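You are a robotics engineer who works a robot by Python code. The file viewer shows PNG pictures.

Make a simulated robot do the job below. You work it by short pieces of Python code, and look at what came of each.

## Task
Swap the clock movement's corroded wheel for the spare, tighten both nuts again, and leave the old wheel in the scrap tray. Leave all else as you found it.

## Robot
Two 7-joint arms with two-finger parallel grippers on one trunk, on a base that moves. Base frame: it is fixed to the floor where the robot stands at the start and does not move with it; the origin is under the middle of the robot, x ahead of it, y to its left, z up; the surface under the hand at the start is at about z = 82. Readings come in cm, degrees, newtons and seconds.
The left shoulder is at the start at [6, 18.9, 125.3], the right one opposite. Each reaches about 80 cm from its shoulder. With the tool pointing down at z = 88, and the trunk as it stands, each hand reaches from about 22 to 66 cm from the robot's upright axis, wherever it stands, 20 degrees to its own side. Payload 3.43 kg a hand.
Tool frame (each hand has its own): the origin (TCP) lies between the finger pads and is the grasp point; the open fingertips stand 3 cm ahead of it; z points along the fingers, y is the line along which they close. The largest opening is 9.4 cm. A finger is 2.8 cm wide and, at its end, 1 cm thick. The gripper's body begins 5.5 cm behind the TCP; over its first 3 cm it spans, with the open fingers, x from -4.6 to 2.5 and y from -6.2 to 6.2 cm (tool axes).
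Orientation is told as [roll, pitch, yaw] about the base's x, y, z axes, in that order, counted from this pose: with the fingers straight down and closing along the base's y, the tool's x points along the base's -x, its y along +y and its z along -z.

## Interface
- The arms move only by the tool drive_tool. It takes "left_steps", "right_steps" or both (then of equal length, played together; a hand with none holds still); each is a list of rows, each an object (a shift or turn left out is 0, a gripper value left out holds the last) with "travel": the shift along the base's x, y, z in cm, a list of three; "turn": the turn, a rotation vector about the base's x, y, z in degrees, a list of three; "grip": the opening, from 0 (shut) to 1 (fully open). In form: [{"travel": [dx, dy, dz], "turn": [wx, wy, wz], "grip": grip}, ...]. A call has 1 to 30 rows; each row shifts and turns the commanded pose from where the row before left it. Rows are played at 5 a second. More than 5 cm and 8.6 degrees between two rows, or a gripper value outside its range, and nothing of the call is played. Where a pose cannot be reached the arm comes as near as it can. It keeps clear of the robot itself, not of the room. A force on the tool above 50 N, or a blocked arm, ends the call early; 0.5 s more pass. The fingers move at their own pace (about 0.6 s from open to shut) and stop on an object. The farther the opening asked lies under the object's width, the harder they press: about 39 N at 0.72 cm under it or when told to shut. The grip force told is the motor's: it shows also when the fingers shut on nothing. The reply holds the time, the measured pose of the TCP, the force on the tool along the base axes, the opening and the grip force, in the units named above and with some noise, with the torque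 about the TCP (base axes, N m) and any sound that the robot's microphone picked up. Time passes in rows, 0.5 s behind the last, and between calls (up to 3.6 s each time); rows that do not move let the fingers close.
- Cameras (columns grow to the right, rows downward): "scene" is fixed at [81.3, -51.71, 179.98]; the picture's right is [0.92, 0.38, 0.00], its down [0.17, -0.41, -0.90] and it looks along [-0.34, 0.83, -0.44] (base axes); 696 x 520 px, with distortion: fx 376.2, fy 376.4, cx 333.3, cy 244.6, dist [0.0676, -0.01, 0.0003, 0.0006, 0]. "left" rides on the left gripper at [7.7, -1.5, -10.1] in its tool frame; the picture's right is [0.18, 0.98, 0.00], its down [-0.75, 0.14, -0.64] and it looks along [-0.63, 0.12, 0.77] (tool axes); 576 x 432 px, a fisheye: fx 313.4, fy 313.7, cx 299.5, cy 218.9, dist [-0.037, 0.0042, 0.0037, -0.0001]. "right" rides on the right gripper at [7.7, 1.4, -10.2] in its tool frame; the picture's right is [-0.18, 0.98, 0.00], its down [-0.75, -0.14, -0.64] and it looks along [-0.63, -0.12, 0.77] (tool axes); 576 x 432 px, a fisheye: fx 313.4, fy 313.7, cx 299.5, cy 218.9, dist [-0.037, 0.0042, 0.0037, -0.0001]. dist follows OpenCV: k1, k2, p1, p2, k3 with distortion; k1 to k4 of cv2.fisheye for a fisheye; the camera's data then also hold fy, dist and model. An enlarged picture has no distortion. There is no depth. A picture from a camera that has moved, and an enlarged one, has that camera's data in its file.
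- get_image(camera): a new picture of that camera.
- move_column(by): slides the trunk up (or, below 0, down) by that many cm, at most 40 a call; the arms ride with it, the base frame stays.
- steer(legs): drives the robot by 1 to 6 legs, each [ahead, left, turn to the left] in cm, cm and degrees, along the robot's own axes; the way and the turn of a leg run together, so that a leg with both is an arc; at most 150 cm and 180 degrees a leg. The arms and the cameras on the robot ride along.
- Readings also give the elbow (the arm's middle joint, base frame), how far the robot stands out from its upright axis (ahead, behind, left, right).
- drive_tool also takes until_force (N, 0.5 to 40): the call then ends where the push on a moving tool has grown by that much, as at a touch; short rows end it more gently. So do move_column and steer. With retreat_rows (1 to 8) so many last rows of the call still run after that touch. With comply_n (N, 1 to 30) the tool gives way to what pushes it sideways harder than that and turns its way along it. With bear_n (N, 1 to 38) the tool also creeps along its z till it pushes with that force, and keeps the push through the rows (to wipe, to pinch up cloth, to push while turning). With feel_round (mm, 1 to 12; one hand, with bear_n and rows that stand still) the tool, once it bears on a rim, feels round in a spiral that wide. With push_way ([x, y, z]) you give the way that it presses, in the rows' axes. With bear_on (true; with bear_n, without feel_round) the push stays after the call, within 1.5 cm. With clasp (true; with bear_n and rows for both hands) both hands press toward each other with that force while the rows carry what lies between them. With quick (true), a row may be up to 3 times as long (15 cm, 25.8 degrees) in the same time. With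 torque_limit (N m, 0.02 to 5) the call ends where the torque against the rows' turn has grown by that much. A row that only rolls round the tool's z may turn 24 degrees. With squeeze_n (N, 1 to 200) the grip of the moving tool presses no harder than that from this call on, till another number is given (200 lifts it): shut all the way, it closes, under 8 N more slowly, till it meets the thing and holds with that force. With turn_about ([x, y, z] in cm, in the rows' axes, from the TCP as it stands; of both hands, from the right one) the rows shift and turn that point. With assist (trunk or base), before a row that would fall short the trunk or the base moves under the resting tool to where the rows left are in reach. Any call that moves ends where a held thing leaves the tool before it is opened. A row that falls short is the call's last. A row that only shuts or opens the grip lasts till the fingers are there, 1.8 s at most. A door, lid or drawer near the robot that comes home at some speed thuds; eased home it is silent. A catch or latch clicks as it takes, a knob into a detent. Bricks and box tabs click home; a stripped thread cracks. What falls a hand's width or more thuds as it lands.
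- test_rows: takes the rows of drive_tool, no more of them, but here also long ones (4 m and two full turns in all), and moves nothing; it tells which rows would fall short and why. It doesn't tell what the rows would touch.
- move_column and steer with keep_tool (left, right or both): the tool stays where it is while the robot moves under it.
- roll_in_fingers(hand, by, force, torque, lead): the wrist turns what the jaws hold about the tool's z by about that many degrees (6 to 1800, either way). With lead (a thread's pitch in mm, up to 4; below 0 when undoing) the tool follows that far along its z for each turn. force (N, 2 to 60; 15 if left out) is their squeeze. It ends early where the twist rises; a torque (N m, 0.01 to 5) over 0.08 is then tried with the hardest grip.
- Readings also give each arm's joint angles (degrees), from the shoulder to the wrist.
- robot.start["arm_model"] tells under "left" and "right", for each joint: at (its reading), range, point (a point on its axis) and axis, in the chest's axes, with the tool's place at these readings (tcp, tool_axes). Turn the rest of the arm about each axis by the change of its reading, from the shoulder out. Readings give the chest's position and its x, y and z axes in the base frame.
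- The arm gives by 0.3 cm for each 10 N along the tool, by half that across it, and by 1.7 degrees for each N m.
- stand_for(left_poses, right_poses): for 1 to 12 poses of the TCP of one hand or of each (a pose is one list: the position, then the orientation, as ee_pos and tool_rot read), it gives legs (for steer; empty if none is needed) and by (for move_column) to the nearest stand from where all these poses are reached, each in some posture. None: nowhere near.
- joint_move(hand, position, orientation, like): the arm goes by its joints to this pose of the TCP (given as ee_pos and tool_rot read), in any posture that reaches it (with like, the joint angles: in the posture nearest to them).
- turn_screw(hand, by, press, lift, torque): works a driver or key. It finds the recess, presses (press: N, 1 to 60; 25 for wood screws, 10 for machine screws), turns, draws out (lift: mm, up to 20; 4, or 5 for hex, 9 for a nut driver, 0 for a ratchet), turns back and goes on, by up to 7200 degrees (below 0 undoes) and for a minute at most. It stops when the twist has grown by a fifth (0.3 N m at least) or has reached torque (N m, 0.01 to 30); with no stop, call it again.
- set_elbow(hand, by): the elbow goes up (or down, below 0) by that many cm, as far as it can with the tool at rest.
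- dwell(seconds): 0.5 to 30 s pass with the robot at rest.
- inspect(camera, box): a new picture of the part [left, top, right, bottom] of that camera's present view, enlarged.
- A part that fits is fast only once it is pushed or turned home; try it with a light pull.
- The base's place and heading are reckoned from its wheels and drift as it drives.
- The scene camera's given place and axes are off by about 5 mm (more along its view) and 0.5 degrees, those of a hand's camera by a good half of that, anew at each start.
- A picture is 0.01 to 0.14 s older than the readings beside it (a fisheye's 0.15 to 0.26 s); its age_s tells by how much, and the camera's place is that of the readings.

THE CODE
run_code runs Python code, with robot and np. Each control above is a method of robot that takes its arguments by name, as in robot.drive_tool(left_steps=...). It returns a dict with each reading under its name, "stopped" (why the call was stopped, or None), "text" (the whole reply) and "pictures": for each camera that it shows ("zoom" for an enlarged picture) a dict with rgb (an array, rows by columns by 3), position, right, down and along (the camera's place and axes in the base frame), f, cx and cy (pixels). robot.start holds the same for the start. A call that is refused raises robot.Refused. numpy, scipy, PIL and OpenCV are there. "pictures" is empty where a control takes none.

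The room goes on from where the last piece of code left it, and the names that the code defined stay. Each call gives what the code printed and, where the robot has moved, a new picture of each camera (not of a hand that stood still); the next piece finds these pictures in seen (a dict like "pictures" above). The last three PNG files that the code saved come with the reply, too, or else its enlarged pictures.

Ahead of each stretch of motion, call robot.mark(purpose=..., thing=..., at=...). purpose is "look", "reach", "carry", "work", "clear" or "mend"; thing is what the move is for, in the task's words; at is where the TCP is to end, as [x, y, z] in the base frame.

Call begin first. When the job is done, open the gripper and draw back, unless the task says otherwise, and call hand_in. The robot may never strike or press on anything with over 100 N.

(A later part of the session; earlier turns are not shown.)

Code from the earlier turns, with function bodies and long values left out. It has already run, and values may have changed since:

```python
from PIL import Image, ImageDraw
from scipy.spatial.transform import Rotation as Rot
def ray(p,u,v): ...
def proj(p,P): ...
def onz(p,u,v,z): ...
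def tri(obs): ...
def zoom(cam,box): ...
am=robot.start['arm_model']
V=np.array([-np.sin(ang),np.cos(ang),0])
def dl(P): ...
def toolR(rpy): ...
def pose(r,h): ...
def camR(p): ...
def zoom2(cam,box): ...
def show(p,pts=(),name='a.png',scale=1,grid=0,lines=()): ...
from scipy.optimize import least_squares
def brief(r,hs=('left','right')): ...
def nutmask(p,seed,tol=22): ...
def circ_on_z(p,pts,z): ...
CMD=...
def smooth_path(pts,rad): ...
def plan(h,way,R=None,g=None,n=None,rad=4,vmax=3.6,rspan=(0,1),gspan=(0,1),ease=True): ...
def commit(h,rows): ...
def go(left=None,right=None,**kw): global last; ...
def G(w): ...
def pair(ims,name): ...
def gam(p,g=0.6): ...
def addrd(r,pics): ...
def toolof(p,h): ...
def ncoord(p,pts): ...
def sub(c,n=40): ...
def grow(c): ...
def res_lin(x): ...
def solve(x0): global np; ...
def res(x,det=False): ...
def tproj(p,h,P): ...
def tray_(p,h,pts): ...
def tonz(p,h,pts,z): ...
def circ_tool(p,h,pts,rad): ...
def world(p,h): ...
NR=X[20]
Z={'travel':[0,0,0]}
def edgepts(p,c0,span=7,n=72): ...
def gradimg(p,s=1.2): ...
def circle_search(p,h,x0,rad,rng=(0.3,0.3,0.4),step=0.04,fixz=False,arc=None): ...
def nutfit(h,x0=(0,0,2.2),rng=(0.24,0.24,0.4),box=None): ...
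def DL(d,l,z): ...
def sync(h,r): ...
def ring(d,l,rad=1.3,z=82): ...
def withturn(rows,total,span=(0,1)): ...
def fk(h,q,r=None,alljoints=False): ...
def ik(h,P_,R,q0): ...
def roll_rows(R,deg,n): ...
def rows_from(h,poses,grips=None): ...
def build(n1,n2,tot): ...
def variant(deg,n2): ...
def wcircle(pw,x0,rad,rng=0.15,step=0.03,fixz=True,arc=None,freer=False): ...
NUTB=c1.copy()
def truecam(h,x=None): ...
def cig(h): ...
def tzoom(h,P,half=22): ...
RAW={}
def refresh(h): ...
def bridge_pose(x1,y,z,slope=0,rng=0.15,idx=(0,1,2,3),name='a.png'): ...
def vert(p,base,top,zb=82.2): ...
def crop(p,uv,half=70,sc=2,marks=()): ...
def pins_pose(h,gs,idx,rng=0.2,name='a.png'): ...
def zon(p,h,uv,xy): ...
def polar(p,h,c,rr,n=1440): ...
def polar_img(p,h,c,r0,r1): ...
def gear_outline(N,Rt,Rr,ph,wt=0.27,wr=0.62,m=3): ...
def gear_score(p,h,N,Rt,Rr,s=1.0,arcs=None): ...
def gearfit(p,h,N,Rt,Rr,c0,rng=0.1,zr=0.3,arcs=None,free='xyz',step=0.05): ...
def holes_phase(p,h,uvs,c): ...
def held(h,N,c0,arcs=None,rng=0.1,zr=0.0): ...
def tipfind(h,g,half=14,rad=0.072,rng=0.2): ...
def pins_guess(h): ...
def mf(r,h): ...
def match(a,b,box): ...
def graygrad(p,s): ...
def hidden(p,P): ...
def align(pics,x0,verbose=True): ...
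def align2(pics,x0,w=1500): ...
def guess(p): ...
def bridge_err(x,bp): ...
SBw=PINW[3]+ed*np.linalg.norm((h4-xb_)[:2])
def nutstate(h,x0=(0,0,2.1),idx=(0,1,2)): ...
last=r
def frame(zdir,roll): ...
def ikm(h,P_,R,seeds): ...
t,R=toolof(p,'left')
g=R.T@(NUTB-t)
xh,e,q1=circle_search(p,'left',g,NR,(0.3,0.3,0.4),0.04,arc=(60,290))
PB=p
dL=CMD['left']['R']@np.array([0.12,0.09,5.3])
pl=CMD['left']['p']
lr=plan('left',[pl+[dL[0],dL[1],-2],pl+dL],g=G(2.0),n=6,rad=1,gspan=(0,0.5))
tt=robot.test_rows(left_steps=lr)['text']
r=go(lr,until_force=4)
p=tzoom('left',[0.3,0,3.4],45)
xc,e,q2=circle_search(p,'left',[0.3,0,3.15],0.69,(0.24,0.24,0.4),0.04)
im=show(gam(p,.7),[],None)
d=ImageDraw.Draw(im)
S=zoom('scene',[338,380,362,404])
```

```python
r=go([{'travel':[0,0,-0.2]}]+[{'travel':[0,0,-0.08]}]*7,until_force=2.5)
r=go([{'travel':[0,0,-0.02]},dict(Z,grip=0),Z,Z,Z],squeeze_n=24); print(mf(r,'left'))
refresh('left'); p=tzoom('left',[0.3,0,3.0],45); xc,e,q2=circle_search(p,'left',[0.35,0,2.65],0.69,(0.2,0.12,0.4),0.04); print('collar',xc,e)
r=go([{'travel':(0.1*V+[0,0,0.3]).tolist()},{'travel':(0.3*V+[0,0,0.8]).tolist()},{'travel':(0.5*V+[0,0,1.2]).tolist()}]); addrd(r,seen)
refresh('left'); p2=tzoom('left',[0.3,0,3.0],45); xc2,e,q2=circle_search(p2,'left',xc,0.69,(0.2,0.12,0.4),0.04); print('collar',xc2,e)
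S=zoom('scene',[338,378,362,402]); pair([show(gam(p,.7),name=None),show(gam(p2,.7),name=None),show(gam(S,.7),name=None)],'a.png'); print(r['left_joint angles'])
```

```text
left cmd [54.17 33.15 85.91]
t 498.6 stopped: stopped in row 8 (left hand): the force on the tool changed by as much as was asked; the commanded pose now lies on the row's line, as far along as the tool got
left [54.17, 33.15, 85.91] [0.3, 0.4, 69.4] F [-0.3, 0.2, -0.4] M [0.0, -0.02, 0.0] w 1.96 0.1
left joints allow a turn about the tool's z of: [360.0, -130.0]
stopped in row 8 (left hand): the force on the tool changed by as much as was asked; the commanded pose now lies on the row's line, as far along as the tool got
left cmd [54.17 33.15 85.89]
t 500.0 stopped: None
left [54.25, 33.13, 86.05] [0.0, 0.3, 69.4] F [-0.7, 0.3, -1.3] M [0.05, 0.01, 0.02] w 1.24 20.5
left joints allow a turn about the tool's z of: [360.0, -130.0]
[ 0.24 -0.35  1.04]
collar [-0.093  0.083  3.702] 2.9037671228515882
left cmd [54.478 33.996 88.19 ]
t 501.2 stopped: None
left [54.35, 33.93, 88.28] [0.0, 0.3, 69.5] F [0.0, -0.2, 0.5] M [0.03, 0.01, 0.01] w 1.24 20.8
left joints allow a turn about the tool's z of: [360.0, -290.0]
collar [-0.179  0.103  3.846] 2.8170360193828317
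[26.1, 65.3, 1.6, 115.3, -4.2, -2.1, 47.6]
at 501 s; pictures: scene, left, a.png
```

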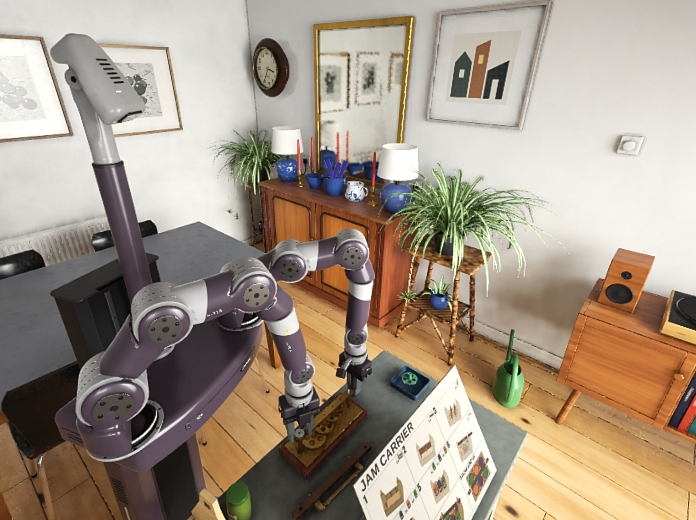

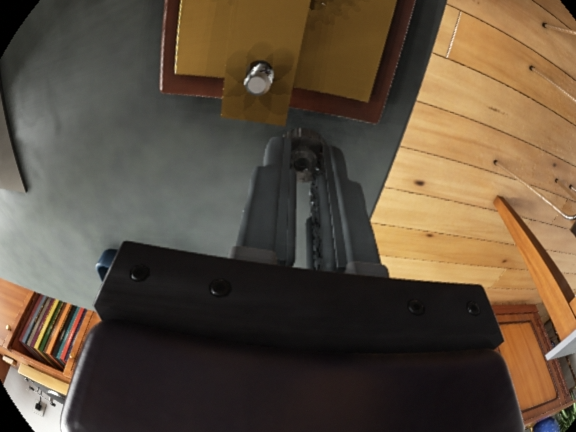

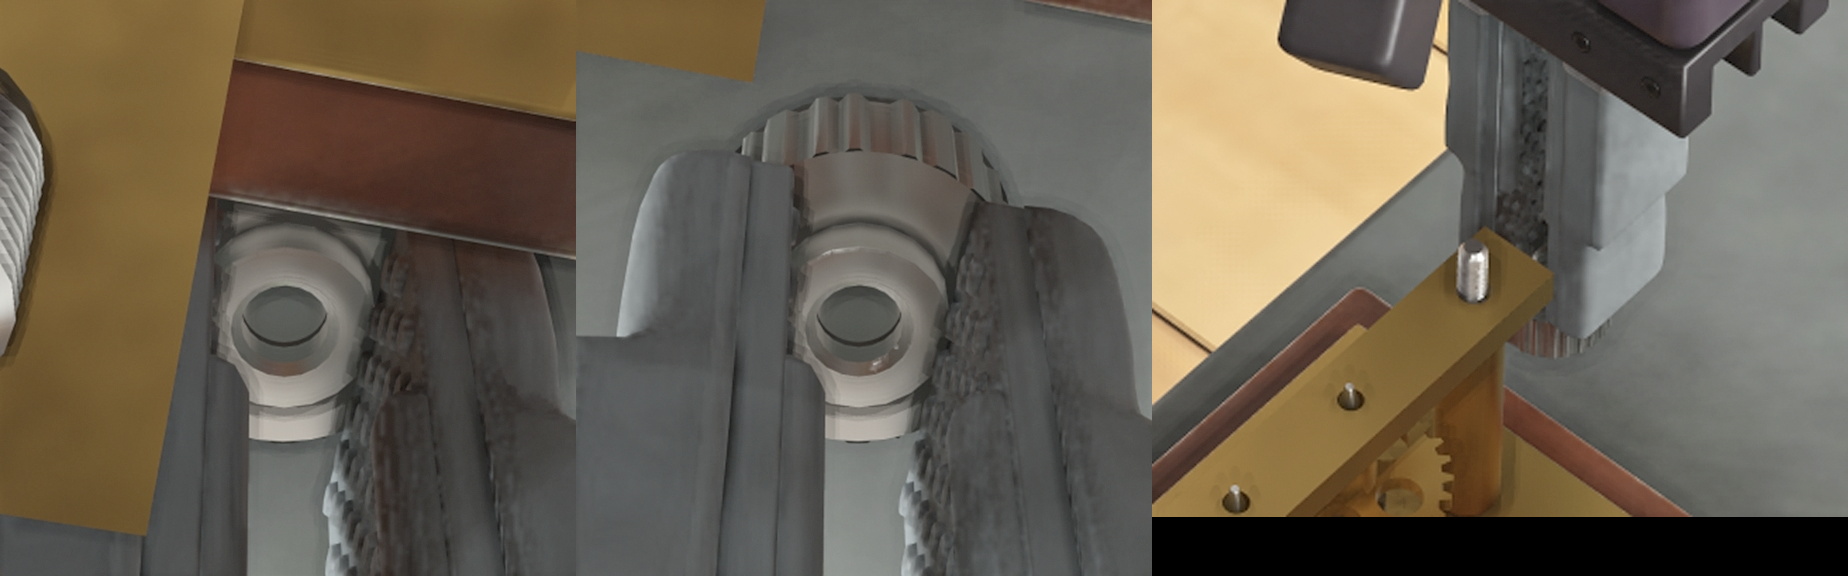

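```python
xh,e,_=circle_search(p2,'left',[0.3,0,3.0],NR,(0.12,0.06,0),0.02,fixz=True,arc=(-25,35)); xh2,e2,_=circle_search(p2,'left',[0.3,0,3.0],NR,(0.12,0.06,0),0.02,fixz=True,arc=(165,200)); print(xh,xh2)
NL=np.array([0.3,0.0,3.52]); NRt=np.array([0,-0.02,2.65])
def dirv(az,tilt): a,t_=np.radians(az),np.radians(tilt); return np.array([np.cos(a)*np.sin(t_),np.sin(a)*np.sin(t_),-np.cos(t_)])
def ik5(h,off,P_,zd,q0,j7):
    lo,hi=np.array(am[h]['range']).T; q0=np.array(q0,float)
    def f(q6):
        p,Rm=fk(h,np.r_[q6,j7]); return np.r_[p+Rm@off-P_,(Rm[:,2]-zd)*30,(q6-q0[:6])*0.002]
    s=least_squares(f,np.clip(q0[:6],lo[:6]+.1,hi[:6]-.1),bounds=(lo[:6],hi[:6])); return np.r_[s.x,j7],np.linalg.norm(s.fun[:6])
ss=lambda x:(lambda y:y*y*(3-2*y))(np.clip(x,0,1))
CH=DL(44,51,102); AZ=-80; zl=dirv(AZ,80)
def hand_pts(p,R):
    L=[[x,y,z] for x in (-4.6,2.5) for y in (-6.5,6.5) for z in (-5.5,-12)]+[[-7.5,y,z] for y in (-2.5,2.5) for z in (-7,-13)]+[[7.7+a,b,-10.1+c] for a in (-2,2.5) for b in (-3.5,3.5) for c in (-2.5,2)]+[[x,y,3] for x in (-1.4,1.4) for y in (-3,3)]+[[5.5*np.cos(a),5.5*np.sin(a),-21] for a in np.arange(0,6.28,0.8)]+[[0,0,-26]]
    return p+np.array(L)@R.T
def clear(P):
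    D=np.array([dl(x) for x in P]); out={}
    for n,(lo,hi) in dict(mov=([35.3,21.5,80],[47,48.1,84.8]),top=([38,23.5,80],[45,46.6,92.1]),table=([32,-100,0],[90,74,82.2]),easel=([66.5,14,95],[80,57,109]),rib=([63,14,80],[80,57,95]),old=([46,63,80],[54,71,87.6]),bar=([49,13,80],[55,43,85.5])).items():
        out[n]=np.linalg.norm(np.maximum(0,np.maximum(np.array(lo)-D,D-np.array(hi))),axis=1).min()
    k=min(out,key=out.get); return k,round(float(out[k]),1)
def lpath(n,j7end):
    q=np.array(last['left_joint angles']); j70=q[6]; p,R=fk('left',q); n0=p+R@NL; path=smooth_path([n0,DL(42,53,94),CH],8); sl=np.r_[0,np.cumsum(np.linalg.norm(np.diff(path,axis=0),axis=1))]; out=[]
    for s in np.arange(1,n+1)/n:
        f=1-(1-s)**2*(1+0.6*s) if s>0.12 else (1-(1-0.12)**2*(1+0.072))*(s/0.12)**1.5
        P_=np.array([np.interp(f*sl[-1],sl,path[:,k]) for k in range(3)])
        tilt=22*ss(s/0.35)+58*ss((s-0.3)/0.7); az=20+(AZ-20)*ss((s-0.12)/0.8)
        q,e=ik5('left',NL,P_,dirv(az,tilt),q,j70+(j7end-j70)*ss((s-0.1)/0.85)); out.append((q,e,*fk('left',q)))
    return out
def rpath(n,j7end):
    q=np.array(last['right_joint angles']); j70=q[6]; p,R=fk('right',q); n0=p+R@NRt; end=CH+zl*3.0; path=smooth_path([n0,n0+[0,0,6],DL(47,36,101),end],5); sl=np.r_[0,np.cumsum(np.linalg.norm(np.diff(path,axis=0),axis=1))]; out=[]
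    for s in np.arange(1,n+1)/n:
        f=0.5*ss(s)+0.5*(1-(1-s)**2); P_=np.array([np.interp(f*sl[-1],sl,path[:,k]) for k in range(3)])
        tilt=100*ss((s-0.05)/0.95); az=50+(AZ+180-50)*ss((s-0.25)/0.75)
        q,e=ik5('right',NRt,P_,dirv(az,tilt),q,j70+(j7end-j70)*ss((s-0.1)/0.85)); out.append((q,e,*fk('right',q)))
    return out
LP=lpath(30,110); RP=rpath(30,130)
for a,b in zip(LP,RP):
    A=hand_pts(a[2],a[3]);B=hand_pts(b[2],b[3])
    print(a[0].round(0),round(a[1],1),clear(A),'|',b[0].round(0),round(b[1],1),clear(B),'gap',np.linalg.norm(A[:,None]-B[None],axis=2).min().round(1))
print('left cam dir',dl(LP[-1][3][:,0]),'right cam dir',dl(RP[-1][3][:,0]))
```

```text
[ 0.283 -0.044  3.   ] [0.278 0.027 3.   ]
[ 26.  64.   2. 116.  -1.  -3.  48.] 0.0 ('mov', 1.3) | [-51.  37.  33.  96.   0.  14.  91.] 0.0 ('top', 0.2) gap 9.0
[ 26.  63.   2. 117.  -3.  -4.  48.] 0.0 ('mov', 2.0) | [-51.  35.  33.  97.   0.  15.  91.] 0.0 ('top', 1.3) gap 8.8
[ 26.  61.   2. 119.  -4.  -7.  48.] 0.0 ('mov', 3.0) | [-51.  33.  33.  99.   0.  15.  91.] 0.0 ('top', 2.5) gap 8.6
[ 27.  59.   2. 122.  -4. -10.  48.] 0.0 ('top', 3.3) | [-51.  31.  32. 100.   0.  15.  91.] 0.0 ('top', 3.6) gap 8.2
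[ 27.  57.   3. 124.  -5. -15.  49.] 0.0 ('top', 3.6) | [-50.  29.  32. 101.   0.  14.  91.] 0.0 ('top', 4.4) gap 7.7
[ 28.  56.   4. 126.  -7. -19.  50.] 0.0 ('top', 3.8) | [-50.  28.  32. 101.   0.  12.  92.] 0.0 ('top', 5.0) gap 7.1
[ 29.  55.   4. 128. -10. -23.  52.] 0.0 ('top', 4.0) | [-50.  27.  32. 101.   0.   9.  93.] 0.0 ('top', 5.5) gap 6.8
[ 30.  54.   5. 129. -14. -26.  54.] 0.0 ('top', 4.1) | [-50.  26.  33. 101.   1.   6.  95.] 0.0 ('top', 5.7) gap 6.8
[ 32.  53.   5. 130. -18. -28.  56.] 0.0 ('top', 4.4) | [-49.  24.  37.  99.   9.   3.  96.] 0.0 ('top', 5.8) gap 7.1
[ 33.  52.   4. 131. -24. -28.  59.] 0.0 ('top', 4.5) | [-49.  29.  29. 105. -15.  -4.  98.] 0.0 ('top', 6.0) gap 6.4
[ 35.  51.   3. 131. -31. -28.  62.] 0.0 ('top', 4.8) | [-48.  28.  30. 105. -14. -10. 100.] 0.0 ('top', 6.2) gap 7.2
[ 37.  50.   2. 132. -39. -29.  65.] 0.0 ('top', 5.1) | [-47.  29.  31. 105. -15. -16. 102.] 0.0 ('top', 6.3) gap 7.3
[ 39.  50.   2. 132. -48. -30.  69.] 0.0 ('top', 5.4) | [-46.  29.  32. 105. -18. -23. 104.] 0.0 ('top', 6.4) gap 7.1
[ 42.  51.   0. 131. -58. -31.  72.] 0.0 ('top', 5.8) | [-45.  31.  33. 104. -21. -29. 106.] 0.0 ('top', 6.5) gap 7.7
[ 45.  52.  -1. 130. -70. -34.  76.] 0.0 ('top', 6.3) | [-43.  32.  35. 102. -25. -36. 109.] 0.0 ('top', 6.5) gap 9.0
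[ 47.  53.  -2. 128. -81. -37.  80.] 0.0 ('top', 6.7) | [-42.  35.  35. 100. -29. -43. 111.] 0.0 ('top', 6.5) gap 10.4
[ 49.  55.  -3. 125. -92. -41.  83.] 0.0 ('top', 7.1) | [-40.  38.  36.  97. -33. -49. 113.] 0.0 ('top', 6.4) gap 9.2
[  51.   57.   -4.  121. -102.  -46.   87.] 0.0 ('top', 7.4) | [-39.  41.  36.  94. -37. -55. 115.] 0.0 ('top', 6.3) gap 8.2
[  52.   60.   -6.  117. -110.  -51.   90.] 0.0 ('top', 7.6) | [-37.  45.  36.  90. -41. -60. 118.] 0.0 ('top', 6.2) gap 7.2
[  53.   63.   -7.  112. -116.  -58.   94.] 0.0 ('top', 7.8) | [-36.  50.  35.  86. -46. -65. 120.] 0.0 ('top', 6.1) gap 6.4
[  53.   66.   -8.  107. -122.  -64.   97.] 0.0 ('top', 7.9) | [-35.  54.  34.  81. -50. -69. 122.] 0.0 ('top', 5.9) gap 5.7
[  52.   70.   -9.  101. -125.  -71.  100.] 0.0 ('top', 8.1) | [-34.  59.  33.  76. -54. -73. 124.] 0.0 ('top', 5.6) gap 5.1
[  52.   73.  -10.   96. -128.  -77.  103.] 0.0 ('top', 8.2) | [-34.  64.  31.  70. -57. -76. 125.] 0.0 ('top', 5.0) gap 4.6
[  52.   77.  -11.   91. -130.  -83.  105.] 0.0 ('top', 8.3) | [-34.  68.  29.  65. -59. -79. 127.] 0.0 ('top', 4.4) gap 4.2
[  51.   80.  -11.   87. -131.  -88.  107.] 0.0 ('top', 8.3) | [-33.  73.  27.  60. -61. -82. 128.] 0.0 ('top', 3.9) gap 3.9
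[  51.   82.  -12.   84. -132.  -92.  108.] 0.0 ('top', 8.4) | [-34.  77.  25.  55. -63. -84. 129.] 0.0 ('top', 3.4) gap 3.6
[  50.   84.  -12.   81. -132.  -95.  109.] 0.0 ('top', 8.4) | [-34.  81.  23.  51. -63. -86. 130.] 0.0 ('rib', 2.7) gap 3.5
[  50.   85.  -12.   80. -131.  -97.  110.] 0.0 ('top', 8.5) | [-34.  84.  21.  47. -64. -87. 130.] 0.0 ('rib', 2.1) gap 3.3
[  51.   86.  -12.   79. -131.  -98.  110.] 0.0 ('top', 8.5) | [-34.  86.  20.  45. -64. -87. 130.] 0.0 ('rib', 1.8) gap 3.2
[  51.   86.  -12.   79. -131.  -98.  110.] 0.0 ('top', 8.5) | [-34.  87.  19.  44. -64. -88. 130.] 0.0 ('rib', 1.7) gap 3.2
left cam dir [-0.867 -0.498 -0.011] right cam dir [-0.822 -0.521  0.229]
at 501 s; pictures: none, as the robot has not moved
```

```python
def rpath(n,j7end):
    q=np.array(last['right_joint angles']); j70=q[6]; p,R=fk('right',q); n0=p+R@NRt; end=CH+zl*3.0; path=smooth_path([n0,n0+[0,0,6],DL(46,37,101),end],5); sl=np.r_[0,np.cumsum(np.linalg.norm(np.diff(path,axis=0),axis=1))]; out=[]
    for s in np.arange(1,n+1)/n:
        f=0.5*ss(s)+0.5*(1-(1-s)**2); P_=np.array([np.interp(f*sl[-1],sl,path[:,k]) for k in range(3)])
        azp=np.degrees(np.arctan2(P_[1]+18.2,P_[0]-24.8)); u=(s-0.06)/0.94
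        tilt=100*(0.5*ss(u)+0.5*(1-(1-np.clip(u,0,1))**2)*ss(u*5)); az=azp+(AZ+180-azp)*ss((s-0.25)/0.75)
        q,e=ik5('right',NRt,P_,dirv(az,tilt),q,j70+(j7end-j70)*ss((s-0.1)/0.85)); out.append((q,e,*fk('right',q)))
    return out
def to_rows(h,PP):
    p,R=fk(h,np.array(last[h+'_joint angles'])); rows=[]
    for q,e,P_,Rn in PP:
        rows.append({'travel':(P_-p).tolist(),'turn':Rot.from_matrix(Rn@R.T).as_rotvec(degrees=True).tolist()}); p,R=P_,Rn
    return rows
LP=lpath(30,110); RP=rpath(30,125)
print([ (b[0][4].round(0),b[0][5].round(0),clear(hand_pts(b[2],b[3]))[1]) for b in RP])
lr=to_rows('left',LP); rr=to_rows('right',RP)
print(max(np.linalg.norm(w['turn']) for w in lr),max(np.linalg.norm(w['turn']) for w in rr),max(np.linalg.norm(w['travel']) for w in lr),max(np.linalg.norm(w['travel']) for w in rr))
print(robot.test_rows(left_steps=lr,right_steps=rr)['text'])
```

```text
[(np.float64(0.0), np.float64(14.0), 0.2), (np.float64(0.0), np.float64(15.0), 1.3), (np.float64(0.0), np.float64(15.0), 2.5), (np.float64(0.0), np.float64(13.0), 3.4), (np.float64(0.0), np.float64(7.0), 4.1), (np.float64(-2.0), np.float64(-1.0), 4.6), (np.float64(-0.0), np.float64(-9.0), 4.8), (np.float64(-0.0), np.float64(-15.0), 5.0), (np.float64(-1.0), np.float64(-21.0), 5.1), (np.float64(-3.0), np.float64(-27.0), 5.3), (np.float64(-6.0), np.float64(-33.0), 5.4), (np.float64(-9.0), np.float64(-39.0), 5.5), (np.float64(-13.0), np.float64(-44.0), 5.6), (np.float64(-17.0), np.float64(-50.0), 5.7), (np.float64(-22.0), np.float64(-55.0), 5.8), (np.float64(-27.0), np.float64(-59.0), 5.9), (np.float64(-32.0), np.float64(-63.0), 5.9), (np.float64(-37.0), np.float64(-67.0), 5.8), (np.float64(-42.0), np.float64(-70.0), 5.6), (np.float64(-47.0), np.float64(-73.0), 5.5), (np.float64(-51.0), np.float64(-75.0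), 4.9), (np.float64(-54.0), np.float64(-78.0), 4.4), (np.float64(-57.0), np.float64(-80.0), 3.9), (np.float64(-59.0), np.float64(-82.0), 3.4), (np.float64(-61.0), np.float64(-83.0), 3.0), (np.float64(-62.0), np.float64(-85.0), 2.7), (np.float64(-63.0), np.float64(-86.0), 2.5), (np.float64(-64.0), np.float64(-86.0), 2.3), (np.float64(-64.0), np.float64(-87.0), 2.0), (np.float64(-64.0), np.float64(-87.0), 1.9)]
7.123568178863342 6.888617691898085 1.0223432725061004 1.1399670666348
every row is in reach
at 501 s; pictures: scene
```

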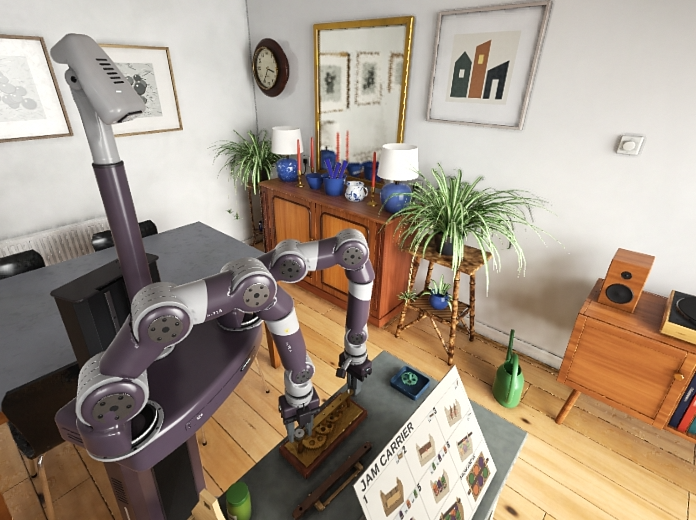

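```python
for h in ('left','right'): CMD[h].update(p=np.array(last[h+'_ee_pos']),R=toolR(last[h+'_tool_rot']))
robot.mark(purpose='mend',thing='the left nut (turn it right way up)',at=LP[-1][2].tolist())
r=go(lr,rr); addrd(r,seen); print(r['left_joint angles'],r['right_joint angles'])
refresh('left');refresh('right')
tl,Rl=toolof(RAW['left'],'left'); tr_,Rr=toolof(RAW['right'],'right')
g=Rr.T@(tl+Rl@np.array([0.28,0,4.0])-tr_); print('nut top in right tool',g,'axis',np.degrees(Rr.T@Rl[:,2])[:2])
S=zoom('scene',[300,330,420,430]); p=tzoom('right',g,55); p2b=tzoom('left',[0.3,0,3.0],45); pair([show(gam(p,.7),name=None),show(gam(p2b,.7),name=None),show(gam(S,.8),name=None)],'a.png')
```

```text
left cmd [ 58.613  36.401 102.484]
right cmd [ 60.046  27.549 100.807]
t 507.6 stopped: None
left [58.71, 36.37, 102.47] [-79.7, -0.7, 9.8] F [0.3, 0.2, -1.2] M [-0.02, 0.01, -0.01] w 1.24 20.3
right [59.92, 27.66, 100.99] [100.2, 6.7, 11.2] F [-0.7, -0.5, 0.2] M [0.03, 0.01, 0.01] w 3.8 0.0
left joints allow a turn about the tool's z of: [280.0, -60.0]
right joints allow a turn about the tool's z of: [50.0, -310.0]
[50.3, 85.3, -11.5, 79.0, -130.9, -97.5, 109.8] [-33.9, 85.5, 24.3, 39.4, -64.2, -87.0, 124.7]
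nut top in right tool [-0.268 -0.084  4.822] axis [-0.095 -0.38 ]
at 508 s; pictures: scene, right, left, a.png
```

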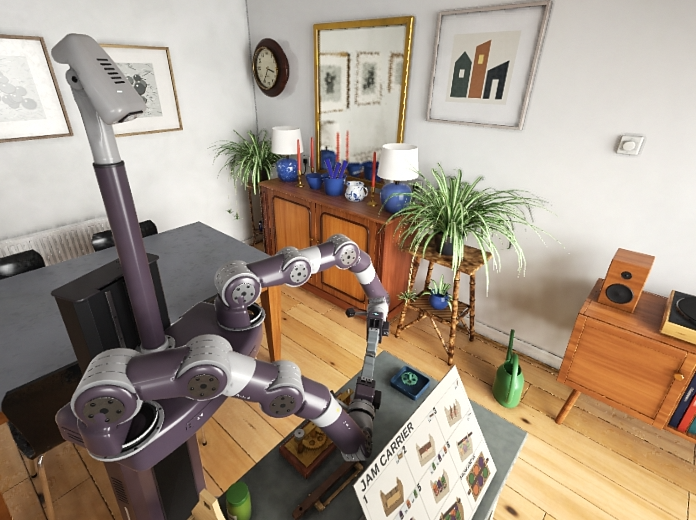

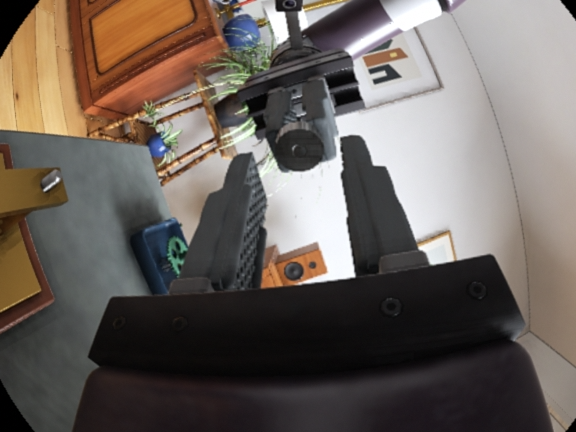

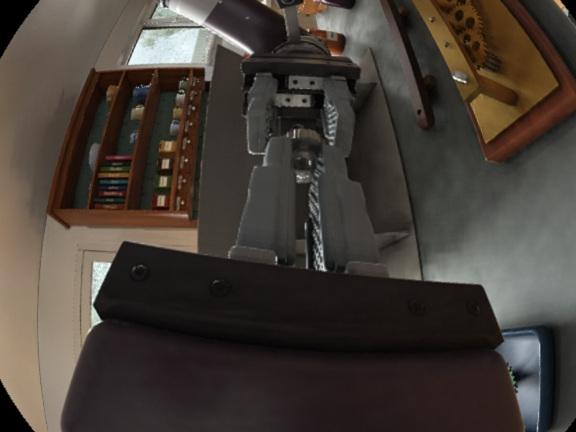

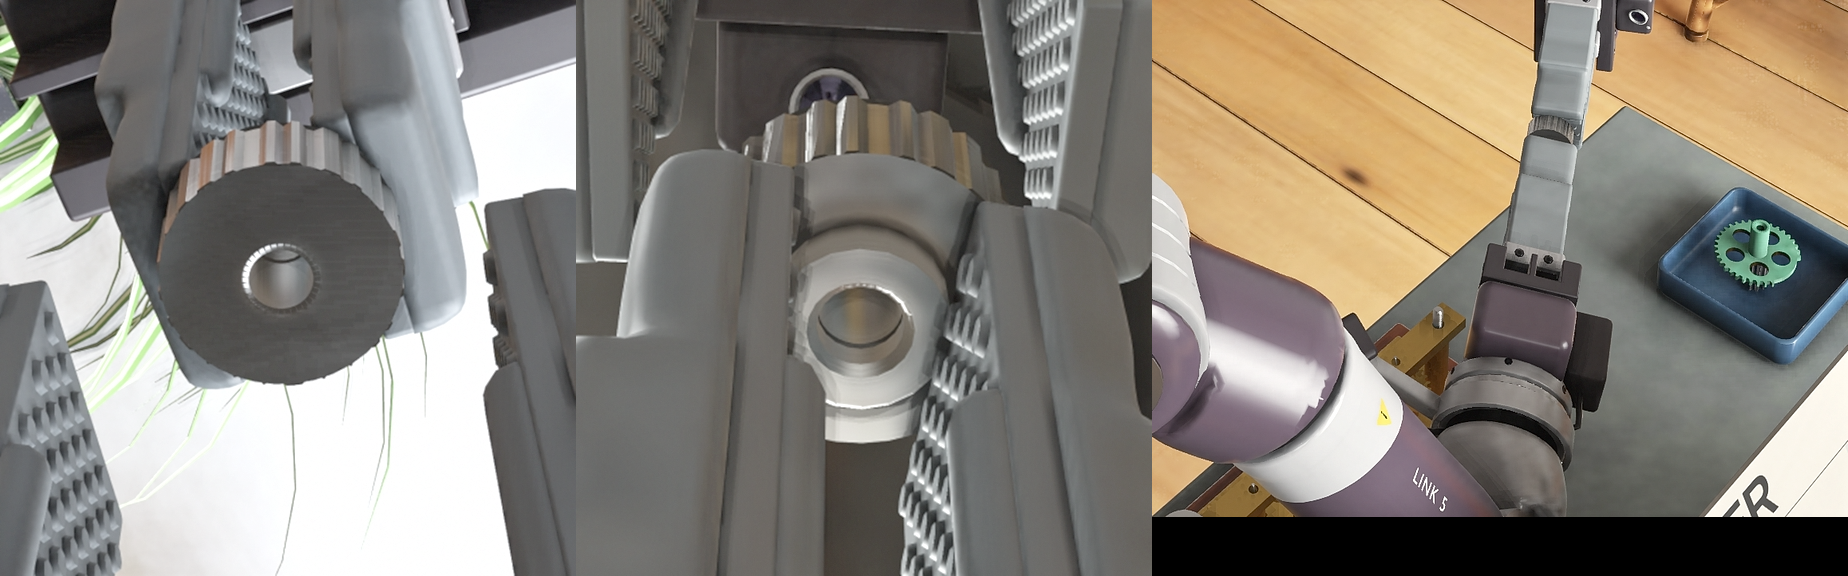

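```python
a=nutfit('right',g,rng=(0.3,0.3,0.4)); xa=a[0]
d=Rr@(xa-[0,-0.02,2.25]); dlat=Rr@np.array([xa[0],xa[1]+0.02,0]); dax=d-dlat; print(xa,d)
rows=[{'travel':(dlat+dax*0.3).tolist()},{'travel':(dax*0.3).tolist()},{'travel':(dax*0.25).tolist()},{'travel':(dax*0.15).tolist()}]
tt=robot.test_rows(right_steps=rows)['text']; print(tt); a[2].save('a.png')
if tt.startswith('every'):
    robot.mark(purpose='mend',thing='the left nut (turn it right way up)',at=(CMD['right']['p']+d).tolist())
    r=go(right=rows,until_force=3); print(r['left_ft_force'])
    a=nutfit('right',(0,0,2.25),rng=(0.24,0.24,0.4)); S=zoom('scene',[356,342,382,368]); refresh('left'); p2b=tzoom('left',[0.3,0,3.0],45); pair([a[2],show(gam(p2b,.7),name=None),show(gam(S,.8),name=None)],'a.png')
```

```text
right nut in tool [ 0.039 -0.108  4.862] 4.921 tool [ 59.758  27.937 100.965] nut world [ 58.883  32.662 101.717]
[ 0.039 -0.108  4.862] [-0.492  2.539  0.377]
every row is in reach
right cmd [ 59.554  30.088 101.184]
t 509.1 stopped: None
right [59.63, 30.07, 101.31] [100.0, 6.9, 11.0] F [0.0, -0.1, 0.2] M [0.05, -0.05, -0.01] w 3.8 0.0
right joints allow a turn about the tool's z of: [40.0, -310.0]
[-0.7, -0.1, -0.2]
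right nut in tool [-0.032 -0.045  2.393] 4.855 tool [ 59.227  30.258 101.447] nut world [ 58.847  32.592 101.819]
at 509 s; pictures: scene, right, a.png
```

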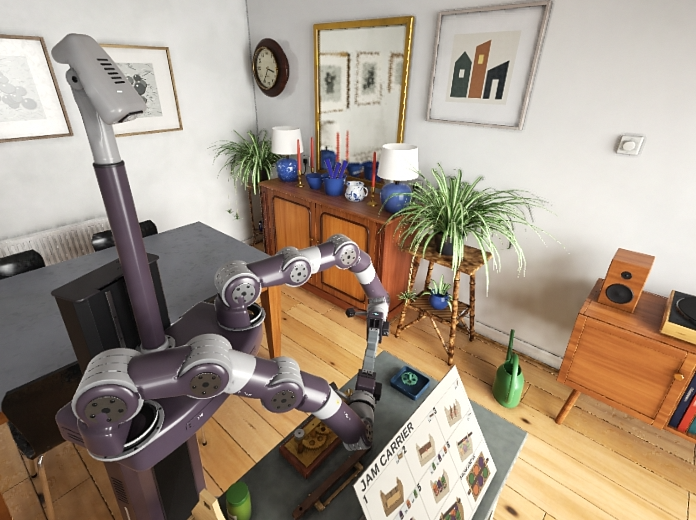

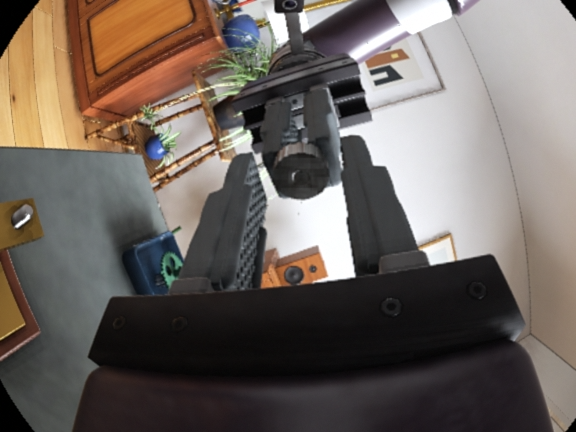

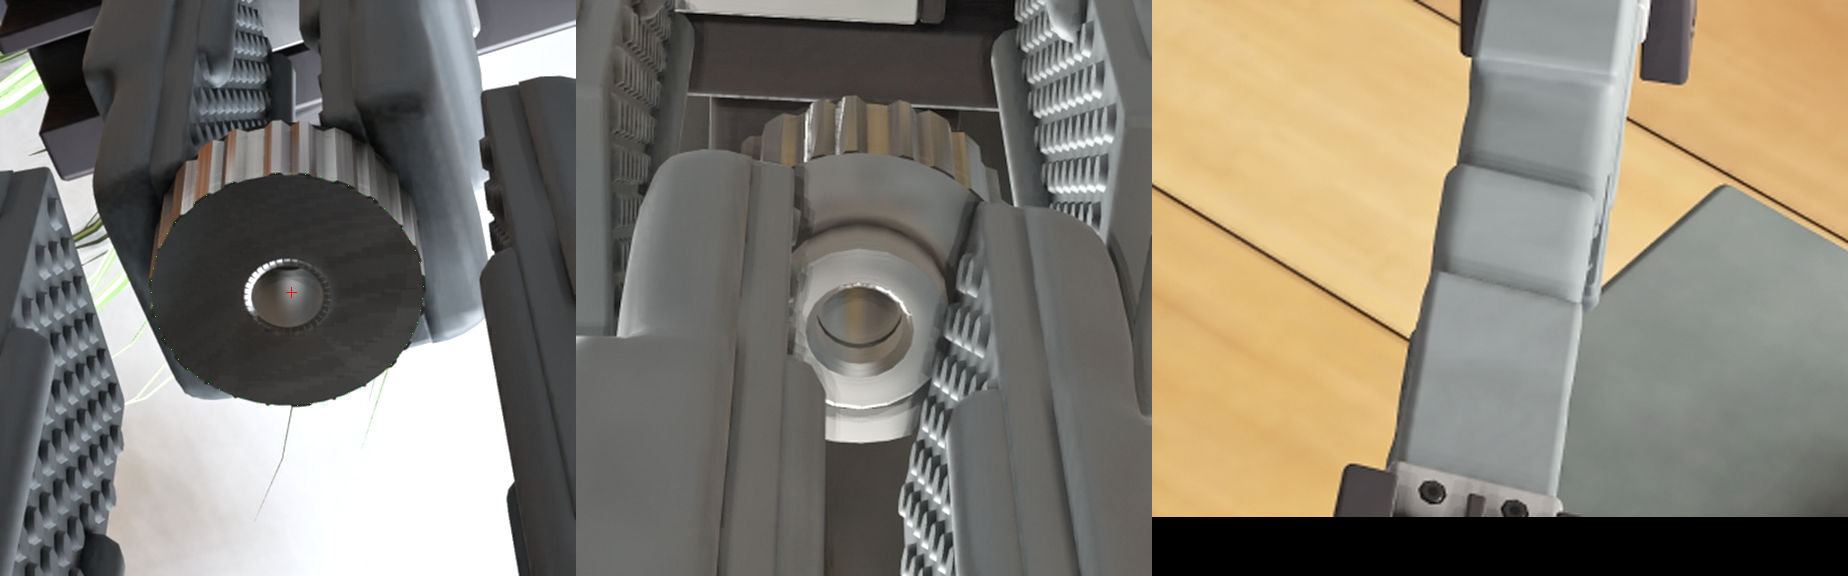

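```python
t,Rr=toolof(a[1],'right'); d=Rr@np.array([-0.03,-0.025,0.25])
r=go(right=[{'travel':d.tolist()},Z],until_force=3)
r=go(right=[dict(Z,grip=G(3.1)),dict(Z,grip=0),Z,Z,Z],squeeze_n=32); print('left',r['left_ft_force'],r['left_gripper_width'],r['left_gripper_force'],mf(r,'left'),mf(r,'right'))
a=nutfit('right',(0,0,2.15),rng=(0.16,0.16,0.4)); refresh('left'); p2b=tzoom('left',[0.3,0,3.0],45); pair([a[2],show(gam(p2b,.7),name=None)],'a.png')
```

```text
right cmd [ 59.537  30.34  101.199]
t 509.9 stopped: None
right [59.47, 30.33, 101.31] [100.0, 6.9, 11.0] F [0.7, -0.1, 0.5] M [0.01, 0.0, 0.01] w 3.8 0.0
right joints allow a turn about the tool's z of: [40.0, -310.0]
right cmd [ 59.537  30.34  101.199]
t 511.4 stopped: None
right [59.45, 30.45, 101.42] [100.1, 7.1, 11.4] F [1.6, -0.8, 0.9] M [0.05, 0.05, -0.05] w 2.41 29.6
right joints allow a turn about the tool's z of: [40.0, -310.0]
left [-1.5, -0.1, -1.8] 1.24 20.2 [-0.65  0.43 -0.93] [ 1.21 -0.65  0.43]
right nut in tool [ 0.056 -0.006  2.14 ] 4.274 tool [ 59.258  30.558 101.36 ] nut world [ 58.831  32.622 101.73 ]
at 511 s; pictures: scene, right, a.png
```

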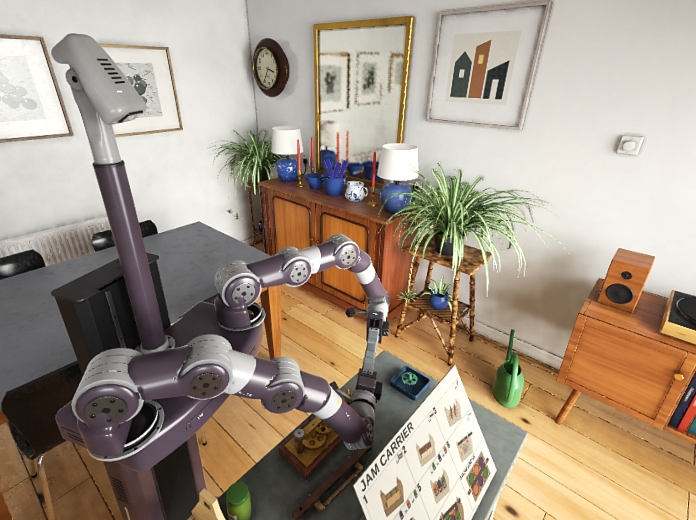

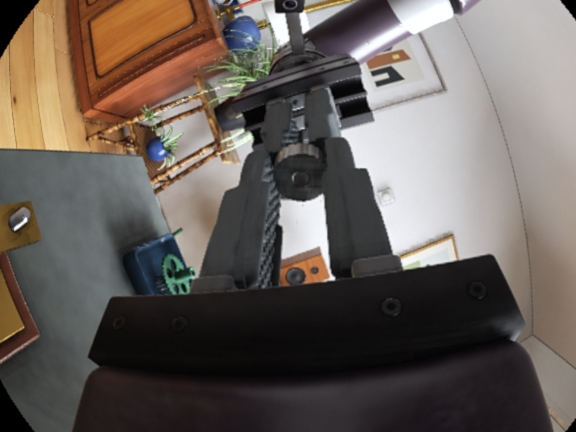

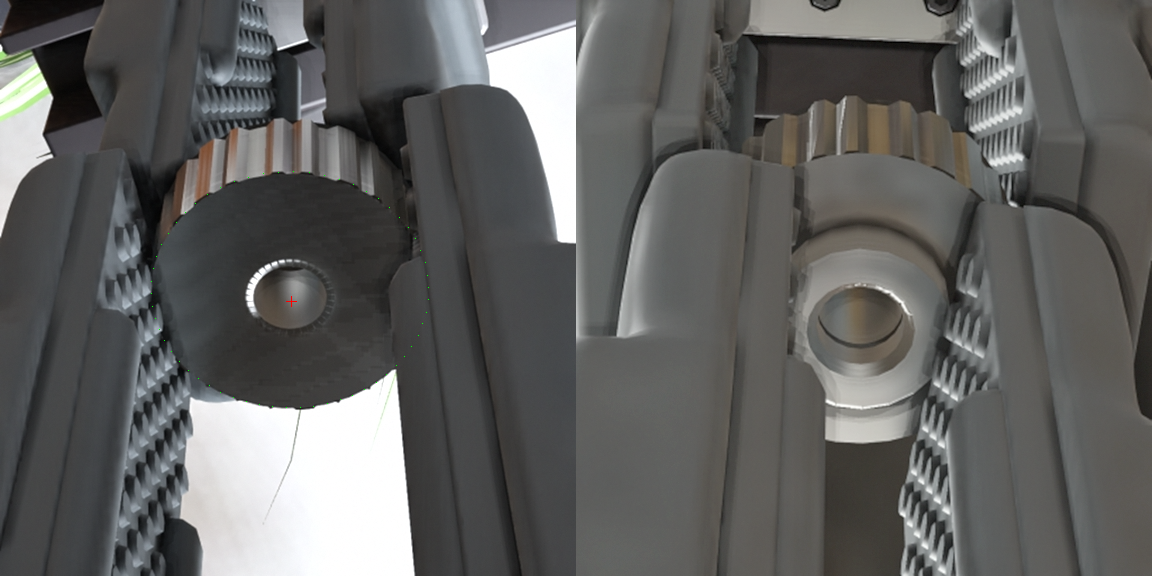

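```python
tl,Rl=toolof(RAW['left'],'left')
robot.mark(purpose='clear',thing='the left nut',at=(tl-Rl[:,2]*3).tolist())
r=go([dict(Z,grip=G(1.9)),dict(Z,grip=G(2.3)),{'travel':(-Rl[:,2]*0.6).tolist()},{'travel':(-Rl[:,2]*1.2).tolist()},{'travel':(-Rl[:,2]*1.2).tolist()}]); print(r['right_gripper_width'],r['right_gripper_force'],r['left_joint angles'],r['right_joint angles'])
a=nutfit('right',(0.05,0,2.15),rng=(0.12,0.12,0.4)); a[2].save('a.png'); NB_T=a[0]
def azt(R): z=R[:,2]; return np.degrees(np.arctan2(z[1],z[0])),np.degrees(np.arccos(-z[2]))
def back(h,off,way,n,j7end,sh,rad,azspan,tiltf,posf):
    q=np.array(last[h+'_joint angles']); j70=q[6]; p,R=fk(h,q); a0,t0_=azt(R); path=smooth_path([p+R@off]+way,rad); sl=np.r_[0,np.cumsum(np.linalg.norm(np.diff(path,axis=0),axis=1))]; out=[]
    for s in np.arange(1,n+1)/n:
        P_=np.array([np.interp(posf(s)*sl[-1],sl,path[:,k]) for k in range(3)]); azp=np.degrees(np.arctan2(P_[1]-sh[1],P_[0]-sh[0]))
        q,e=ik5(h,off,P_,dirv(a0+(azp-a0)*ss((s-azspan[0])/(azspan[1]-azspan[0])),t0_*tiltf(s)),q,j70+(j7end-j70)*ss(s)); out.append((q,e,*fk(h,q)))
    return out
def trap(t,a=0.18):
    t=np.clip(t,0,1); v=1/(1-a); return float(np.where(t<a,v*t*t/(2*a),np.where(t>1-a,1-v*(1-t)**2/(2*a),v*(t-a/2))))
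RP=back('right',NRt,[np.array([55.5,29.5,99]),np.array([SBw[0],SBw[1],94.3])],30,78,(24.8,-18.2),4,(0,0.5),lambda s:1-trap(s),ss)
LP=back('left',np.zeros(3),[np.array([55,48,103]),np.array([50,52,103])],30,20,(24.8,19.6),5,(0.05,0.8),lambda s:1-0.72*trap(s/0.7)-0.28*ss((s-0.7)/0.3),lambda s:trap(s/0.7))
for a_,b in zip(LP,RP):
    A=hand_pts(a_[2],a_[3]);B=hand_pts(b[2],b[3])
    print(a_[0].round(0),round(a_[1],1),clear(A),'|',b[0].round(0),round(b[1],1),clear(B),'gap',np.linalg.norm(A[:,None]-B[None],axis=2).min().round(1))
lr=to_rows('left',LP); rr=to_rows('right',RP)
print(max(np.linalg.norm(w['turn']) for w in lr),max(np.linalg.norm(w['turn']) for w in rr))
print(robot.test_rows(left_steps=lr,right_steps=rr)['text'])
```

```text
left cmd [ 58.108  39.307 103.035]
t 513.0 stopped: None
left [58.17, 39.44, 103.07] [-79.5, -0.6, 9.7] F [1.4, -0.5, -0.1] M [0.02, -0.02, 0.0] w 2.26 0.1
left joints allow a turn about the tool's z of: [280.0, -50.0]
2.41 29.2 [52.9, 87.5, -12.8, 72.8, -132.8, -102.0, 113.0] [-36.8, 87.9, 21.3, 37.0, -62.3, -84.3, 127.1]
right nut in tool [ 0.06  -0.01   2.138] 4.693 tool [ 59.271  30.566 101.376] nut world [ 58.835  32.628 101.74 ]
[  53.   87.  -13.   73. -133. -102.  113.] 0.0 ('top', 10.7) | [-37.  87.  22.  38. -62. -84. 127.] 0.0 ('top', 2.5) gap 3.3
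[  53.   87.  -13.   73. -134. -101.  112.] 0.0 ('top', 10.9) | [-37.  84.  24.  41. -61. -83. 126.] 0.0 ('top', 2.7) gap 3.6
[  54.   85.  -13.   75. -134.  -98.  110.] 0.0 ('top', 11.3) | [-38.  80.  27.  45. -58. -82. 126.] 0.0 ('top', 2.7) gap 4.0
[  55.   83.  -13.   77. -134.  -95.  108.] 0.0 ('top', 11.8) | [-38.  75.  29.  50. -55. -79. 125.] 0.0 ('top', 3.0) gap 4.6
[  57.   80.  -12.   81. -134.  -90.  106.] 0.0 ('top', 12.5) | [-39.  70.  32.  56. -51. -77. 123.] 0.0 ('top', 3.8) gap 5.2
[  58.   77.  -12.   85. -132.  -85.  103.] 0.0 ('old', 13.2) | [-41.  65.  34.  62. -46. -73. 122.] 0.0 ('top', 3.7) gap 5.9
[  60.   74.  -11.   90. -130.  -79.  100.] 0.0 ('old', 13.2) | [-43.  60.  36.  67. -40. -69. 120.] 0.0 ('top', 3.4) gap 6.6
[  61.   70.  -10.   95. -127.  -73.   97.] 0.0 ('old', 13.4) | [-45.  56.  38.  71. -34. -66. 118.] 0.0 ('top', 3.4) gap 7.3
[  62.   67.   -9.  100. -123.  -66.   93.] 0.0 ('old', 13.7) | [-48.  53.  38.  75. -27. -62. 116.] 0.0 ('top', 3.6) gap 8.2
[  63.   63.   -8.  105. -117.  -60.   89.] 0.0 ('old', 14.2) | [-50.  50.  39.  78. -20. -57. 114.] 0.0 ('top', 4.0) gap 9.1
[  64.   60.   -7.  110. -111.  -53.   85.] 0.0 ('old', 14.8) | [-52.  47.  38.  80. -14. -52. 112.] 0.0 ('top', 4.5) gap 10.1
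[  64.   57.   -6.  115. -103.  -47.   80.] 0.0 ('old', 15.6) | [-54.  46.  38.  82.  -9. -47. 110.] 0.0 ('top', 4.8) gap 11.2
[ 64.  54.  -5. 119. -93. -42.  76.] 0.0 ('table', 16.4) | [-56.  45.  36.  83.  -4. -42. 107.] 0.0 ('top', 4.6) gap 11.0
[ 63.  51.  -4. 123. -83. -37.  71.] 0.0 ('table', 16.4) | [-57.  44.  35.  83.  -2. -36. 105.] 0.0 ('top', 4.3) gap 9.7
[ 61.  49.  -4. 125. -72. -32.  66.] 0.0 ('table', 16.5) | [-57.  44.  34.  83.  -0. -30. 103.] 0.0 ('top', 4.1) gap 8.7
[ 60.  47.  -3. 127. -62. -27.  62.] 0.0 ('table', 16.7) | [-57.  44.  32.  83.  -1. -24. 100.] 0.0 ('top', 3.8) gap 7.7
[ 58.  45.  -3. 127. -53. -22.  57.] 0.0 ('table', 16.9) | [-57.  44.  31.  82.  -1. -18.  98.] 0.0 ('top', 3.6) gap 7.2
[ 57.  44.  -2. 127. -46. -17.  53.] 0.0 ('table', 17.3) | [-57.  45.  29.  81.  -1. -12.  95.] 0.0 ('top', 3.4) gap 7.1
[ 55.  44.  -2. 126. -38. -13.  48.] 0.0 ('table', 17.6) | [-57.  46.  27.  79.  -2.  -6.  93.] 0.0 ('top', 3.1) gap 7.2
[ 54.  43.  -1. 126. -28. -11.  44.] 0.0 ('table', 17.7) | [-57.  51.  18.  82. -10.  -1.  91.] 0.0 ('top', 2.8) gap 8.6
[ 53.  43.  -1. 125. -17. -10.  40.] 0.0 ('table', 17.7) | [-57.  53.  16.  80.   1.   6.  89.] 0.0 ('top', 2.7) gap 7.2
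[ 53.  43.  -1. 125.  -8.  -8.  36.] 0.0 ('table', 17.7) | [-57.  55.  14.  77.   1.  13.  87.] 0.0 ('top', 2.5) gap 7.8
[ 52.  43.  -1. 123.  -2.  -5.  33.] 0.0 ('table', 17.8) | [-57.  58.  12.  73.   0.  19.  85.] 0.0 ('top', 2.3) gap 7.3
[ 52.  41.   2. 119.  -9.   1.  30.] 0.0 ('table', 17.9) | [-57.  61.  10.  70.   0.  27.  83.] 0.0 ('top', 2.1) gap 6.8
[ 52.  42.   1. 117.  -1.   7.  27.] 0.0 ('table', 17.9) | [-57.  64.   8.  65.   0.  34.  82.] 0.0 ('top', 2.1) gap 7.7
[ 52.  44.  -0. 115.  -0.  13.  25.] 0.0 ('table', 17.8) | [-57.  67.   5.  61.   0.  40.  80.] 0.0 ('top', 2.0) gap 7.4
[ 52.  45.  -1. 112.  -0.  18.  23.] 0.0 ('table', 17.8) | [-57.  70.   4.  58.   0.  45.  79.] 0.0 ('top', 1.9) gap 7.4
[ 52.  46.  -2. 110.  -0.  23.  21.] 0.0 ('table', 17.8) | [-57.  72.   2.  55.   0.  49.  79.] 0.0 ('top', 1.9) gap 7.4
[ 52.  47.  -3. 108.  -0.  26.  20.] 0.0 ('table', 17.8) | [-57.  74.   2.  53.   0.  51.  78.] 0.0 ('top', 1.9) gap 7.5
[ 52.  48.  -3. 107.  -0.  28.  20.] 0.0 ('table', 17.8) | [-57.  74.   1.  52.   0.  52.  78.] 0.0 ('top', 1.8) gap 7.5
10.435652612202128 10.910555044901361
every row is in reach
at 513 s; pictures: scene, left, a.png
```

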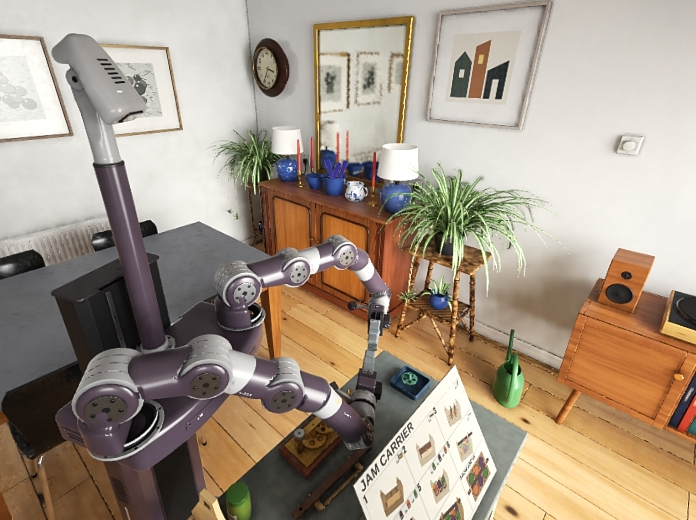

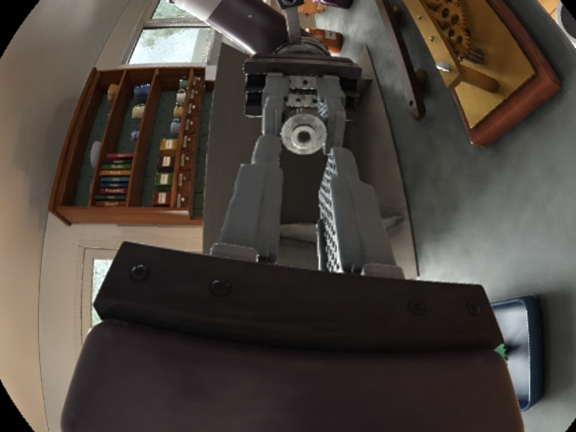

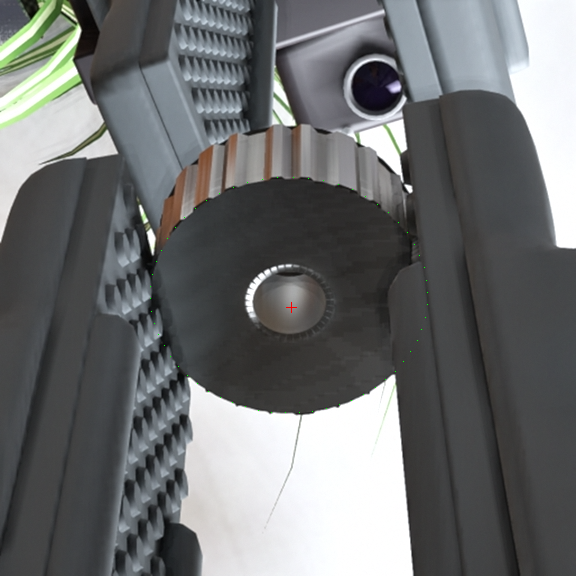

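```python
def smooth_rows(h,PP,k=2):
    p,R=fk(h,np.array(last[h+'_joint angles'])); Rs=[R]+[x[3] for x in PP]; n=len(Rs); out=[]
    for i in range(1,n):
        kk=min(k,i,n-1-i); Rm=Rot.from_matrix(np.array(Rs[i-kk:i+kk+1])).mean().as_matrix()
        z0=Rm[:,2];z1=Rs[i][:,2]; ax=np.cross(z0,z1); Rm=Rot.from_rotvec(ax).as_matrix()@Rm
        out.append((None,0,PP[i-1][2],Rm))
    return to_rows(h,out)
lr=smooth_rows('left',LP); rr=smooth_rows('right',RP)
for i,w in enumerate(lr):
    if i>=8: w['grip']=min(1,G(2.3)+(i-7)*0.06)
print(max(np.linalg.norm(w['turn']) for w in lr),max(np.linalg.norm(w['turn']) for w in rr))
tt=robot.test_rows(left_steps=lr,right_steps=rr)['text']; print(tt); assert tt.startswith('every')
for h in ('left','right'): CMD[h].update(p=np.array(last[h+'_ee_pos']),R=toolR(last[h+'_tool_rot']))
robot.mark(purpose='carry',thing='the left nut',at=[SBw[0],SBw[1],94.5])
r=go(lr,rr); addrd(r,seen); print(r['left_joint angles'],r['right_joint angles'])
refresh('right'); gs=pins_guess('right'); PT=pins_pose('right',gs[1:],(1,2,3),rng=0.4)
b=nutfit('right',NB_T,rng=(0.12,0.12,0.0)); SB=zoom('scene',[334,372,360,398]); pair([b[2],show(gam(SB,.7),name=None)],'b.png')
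```

```text
7.634023280475941 6.072251174825556
every row is in reach
left cmd [ 50.214  52.158 102.794]
right cmd [54.7   28.331 96.852]
t 519.6 stopped: None
left [50.36, 52.15, 102.71] [-0.2, -0.3, 71.6] F [-1.1, -0.2, 0.1] M [0.01, 0.02, 0.0] w 9.38 0.0
right [54.75, 28.32, 96.72] [0.3, -0.1, -20.7] F [-0.9, -0.1, 1.0] M [0.0, 0.01, -0.02] w 2.39 29.5
left joints allow a turn about the tool's z of: [190.0, -150.0]
right joints allow a turn about the tool's z of: [90.0, -250.0]
[51.9, 41.9, 10.0, 100.2, 0.1, 27.4, 19.6] [-57.2, 78.1, -6.2, 57.0, 0.0, 50.7, 77.9]
right pin3 [ 0.201 -7.426  5.973] pin4 [ 0.232 -4.106  5.973] dir 89.47 res 0.004
right nut in tool [ 0.026 -0.019  2.188] 3.973 tool [54.467 28.473 96.775] nut world [54.446 28.472 94.587]
at 520 s; pictures: scene, right, left, a.png, b.png
```

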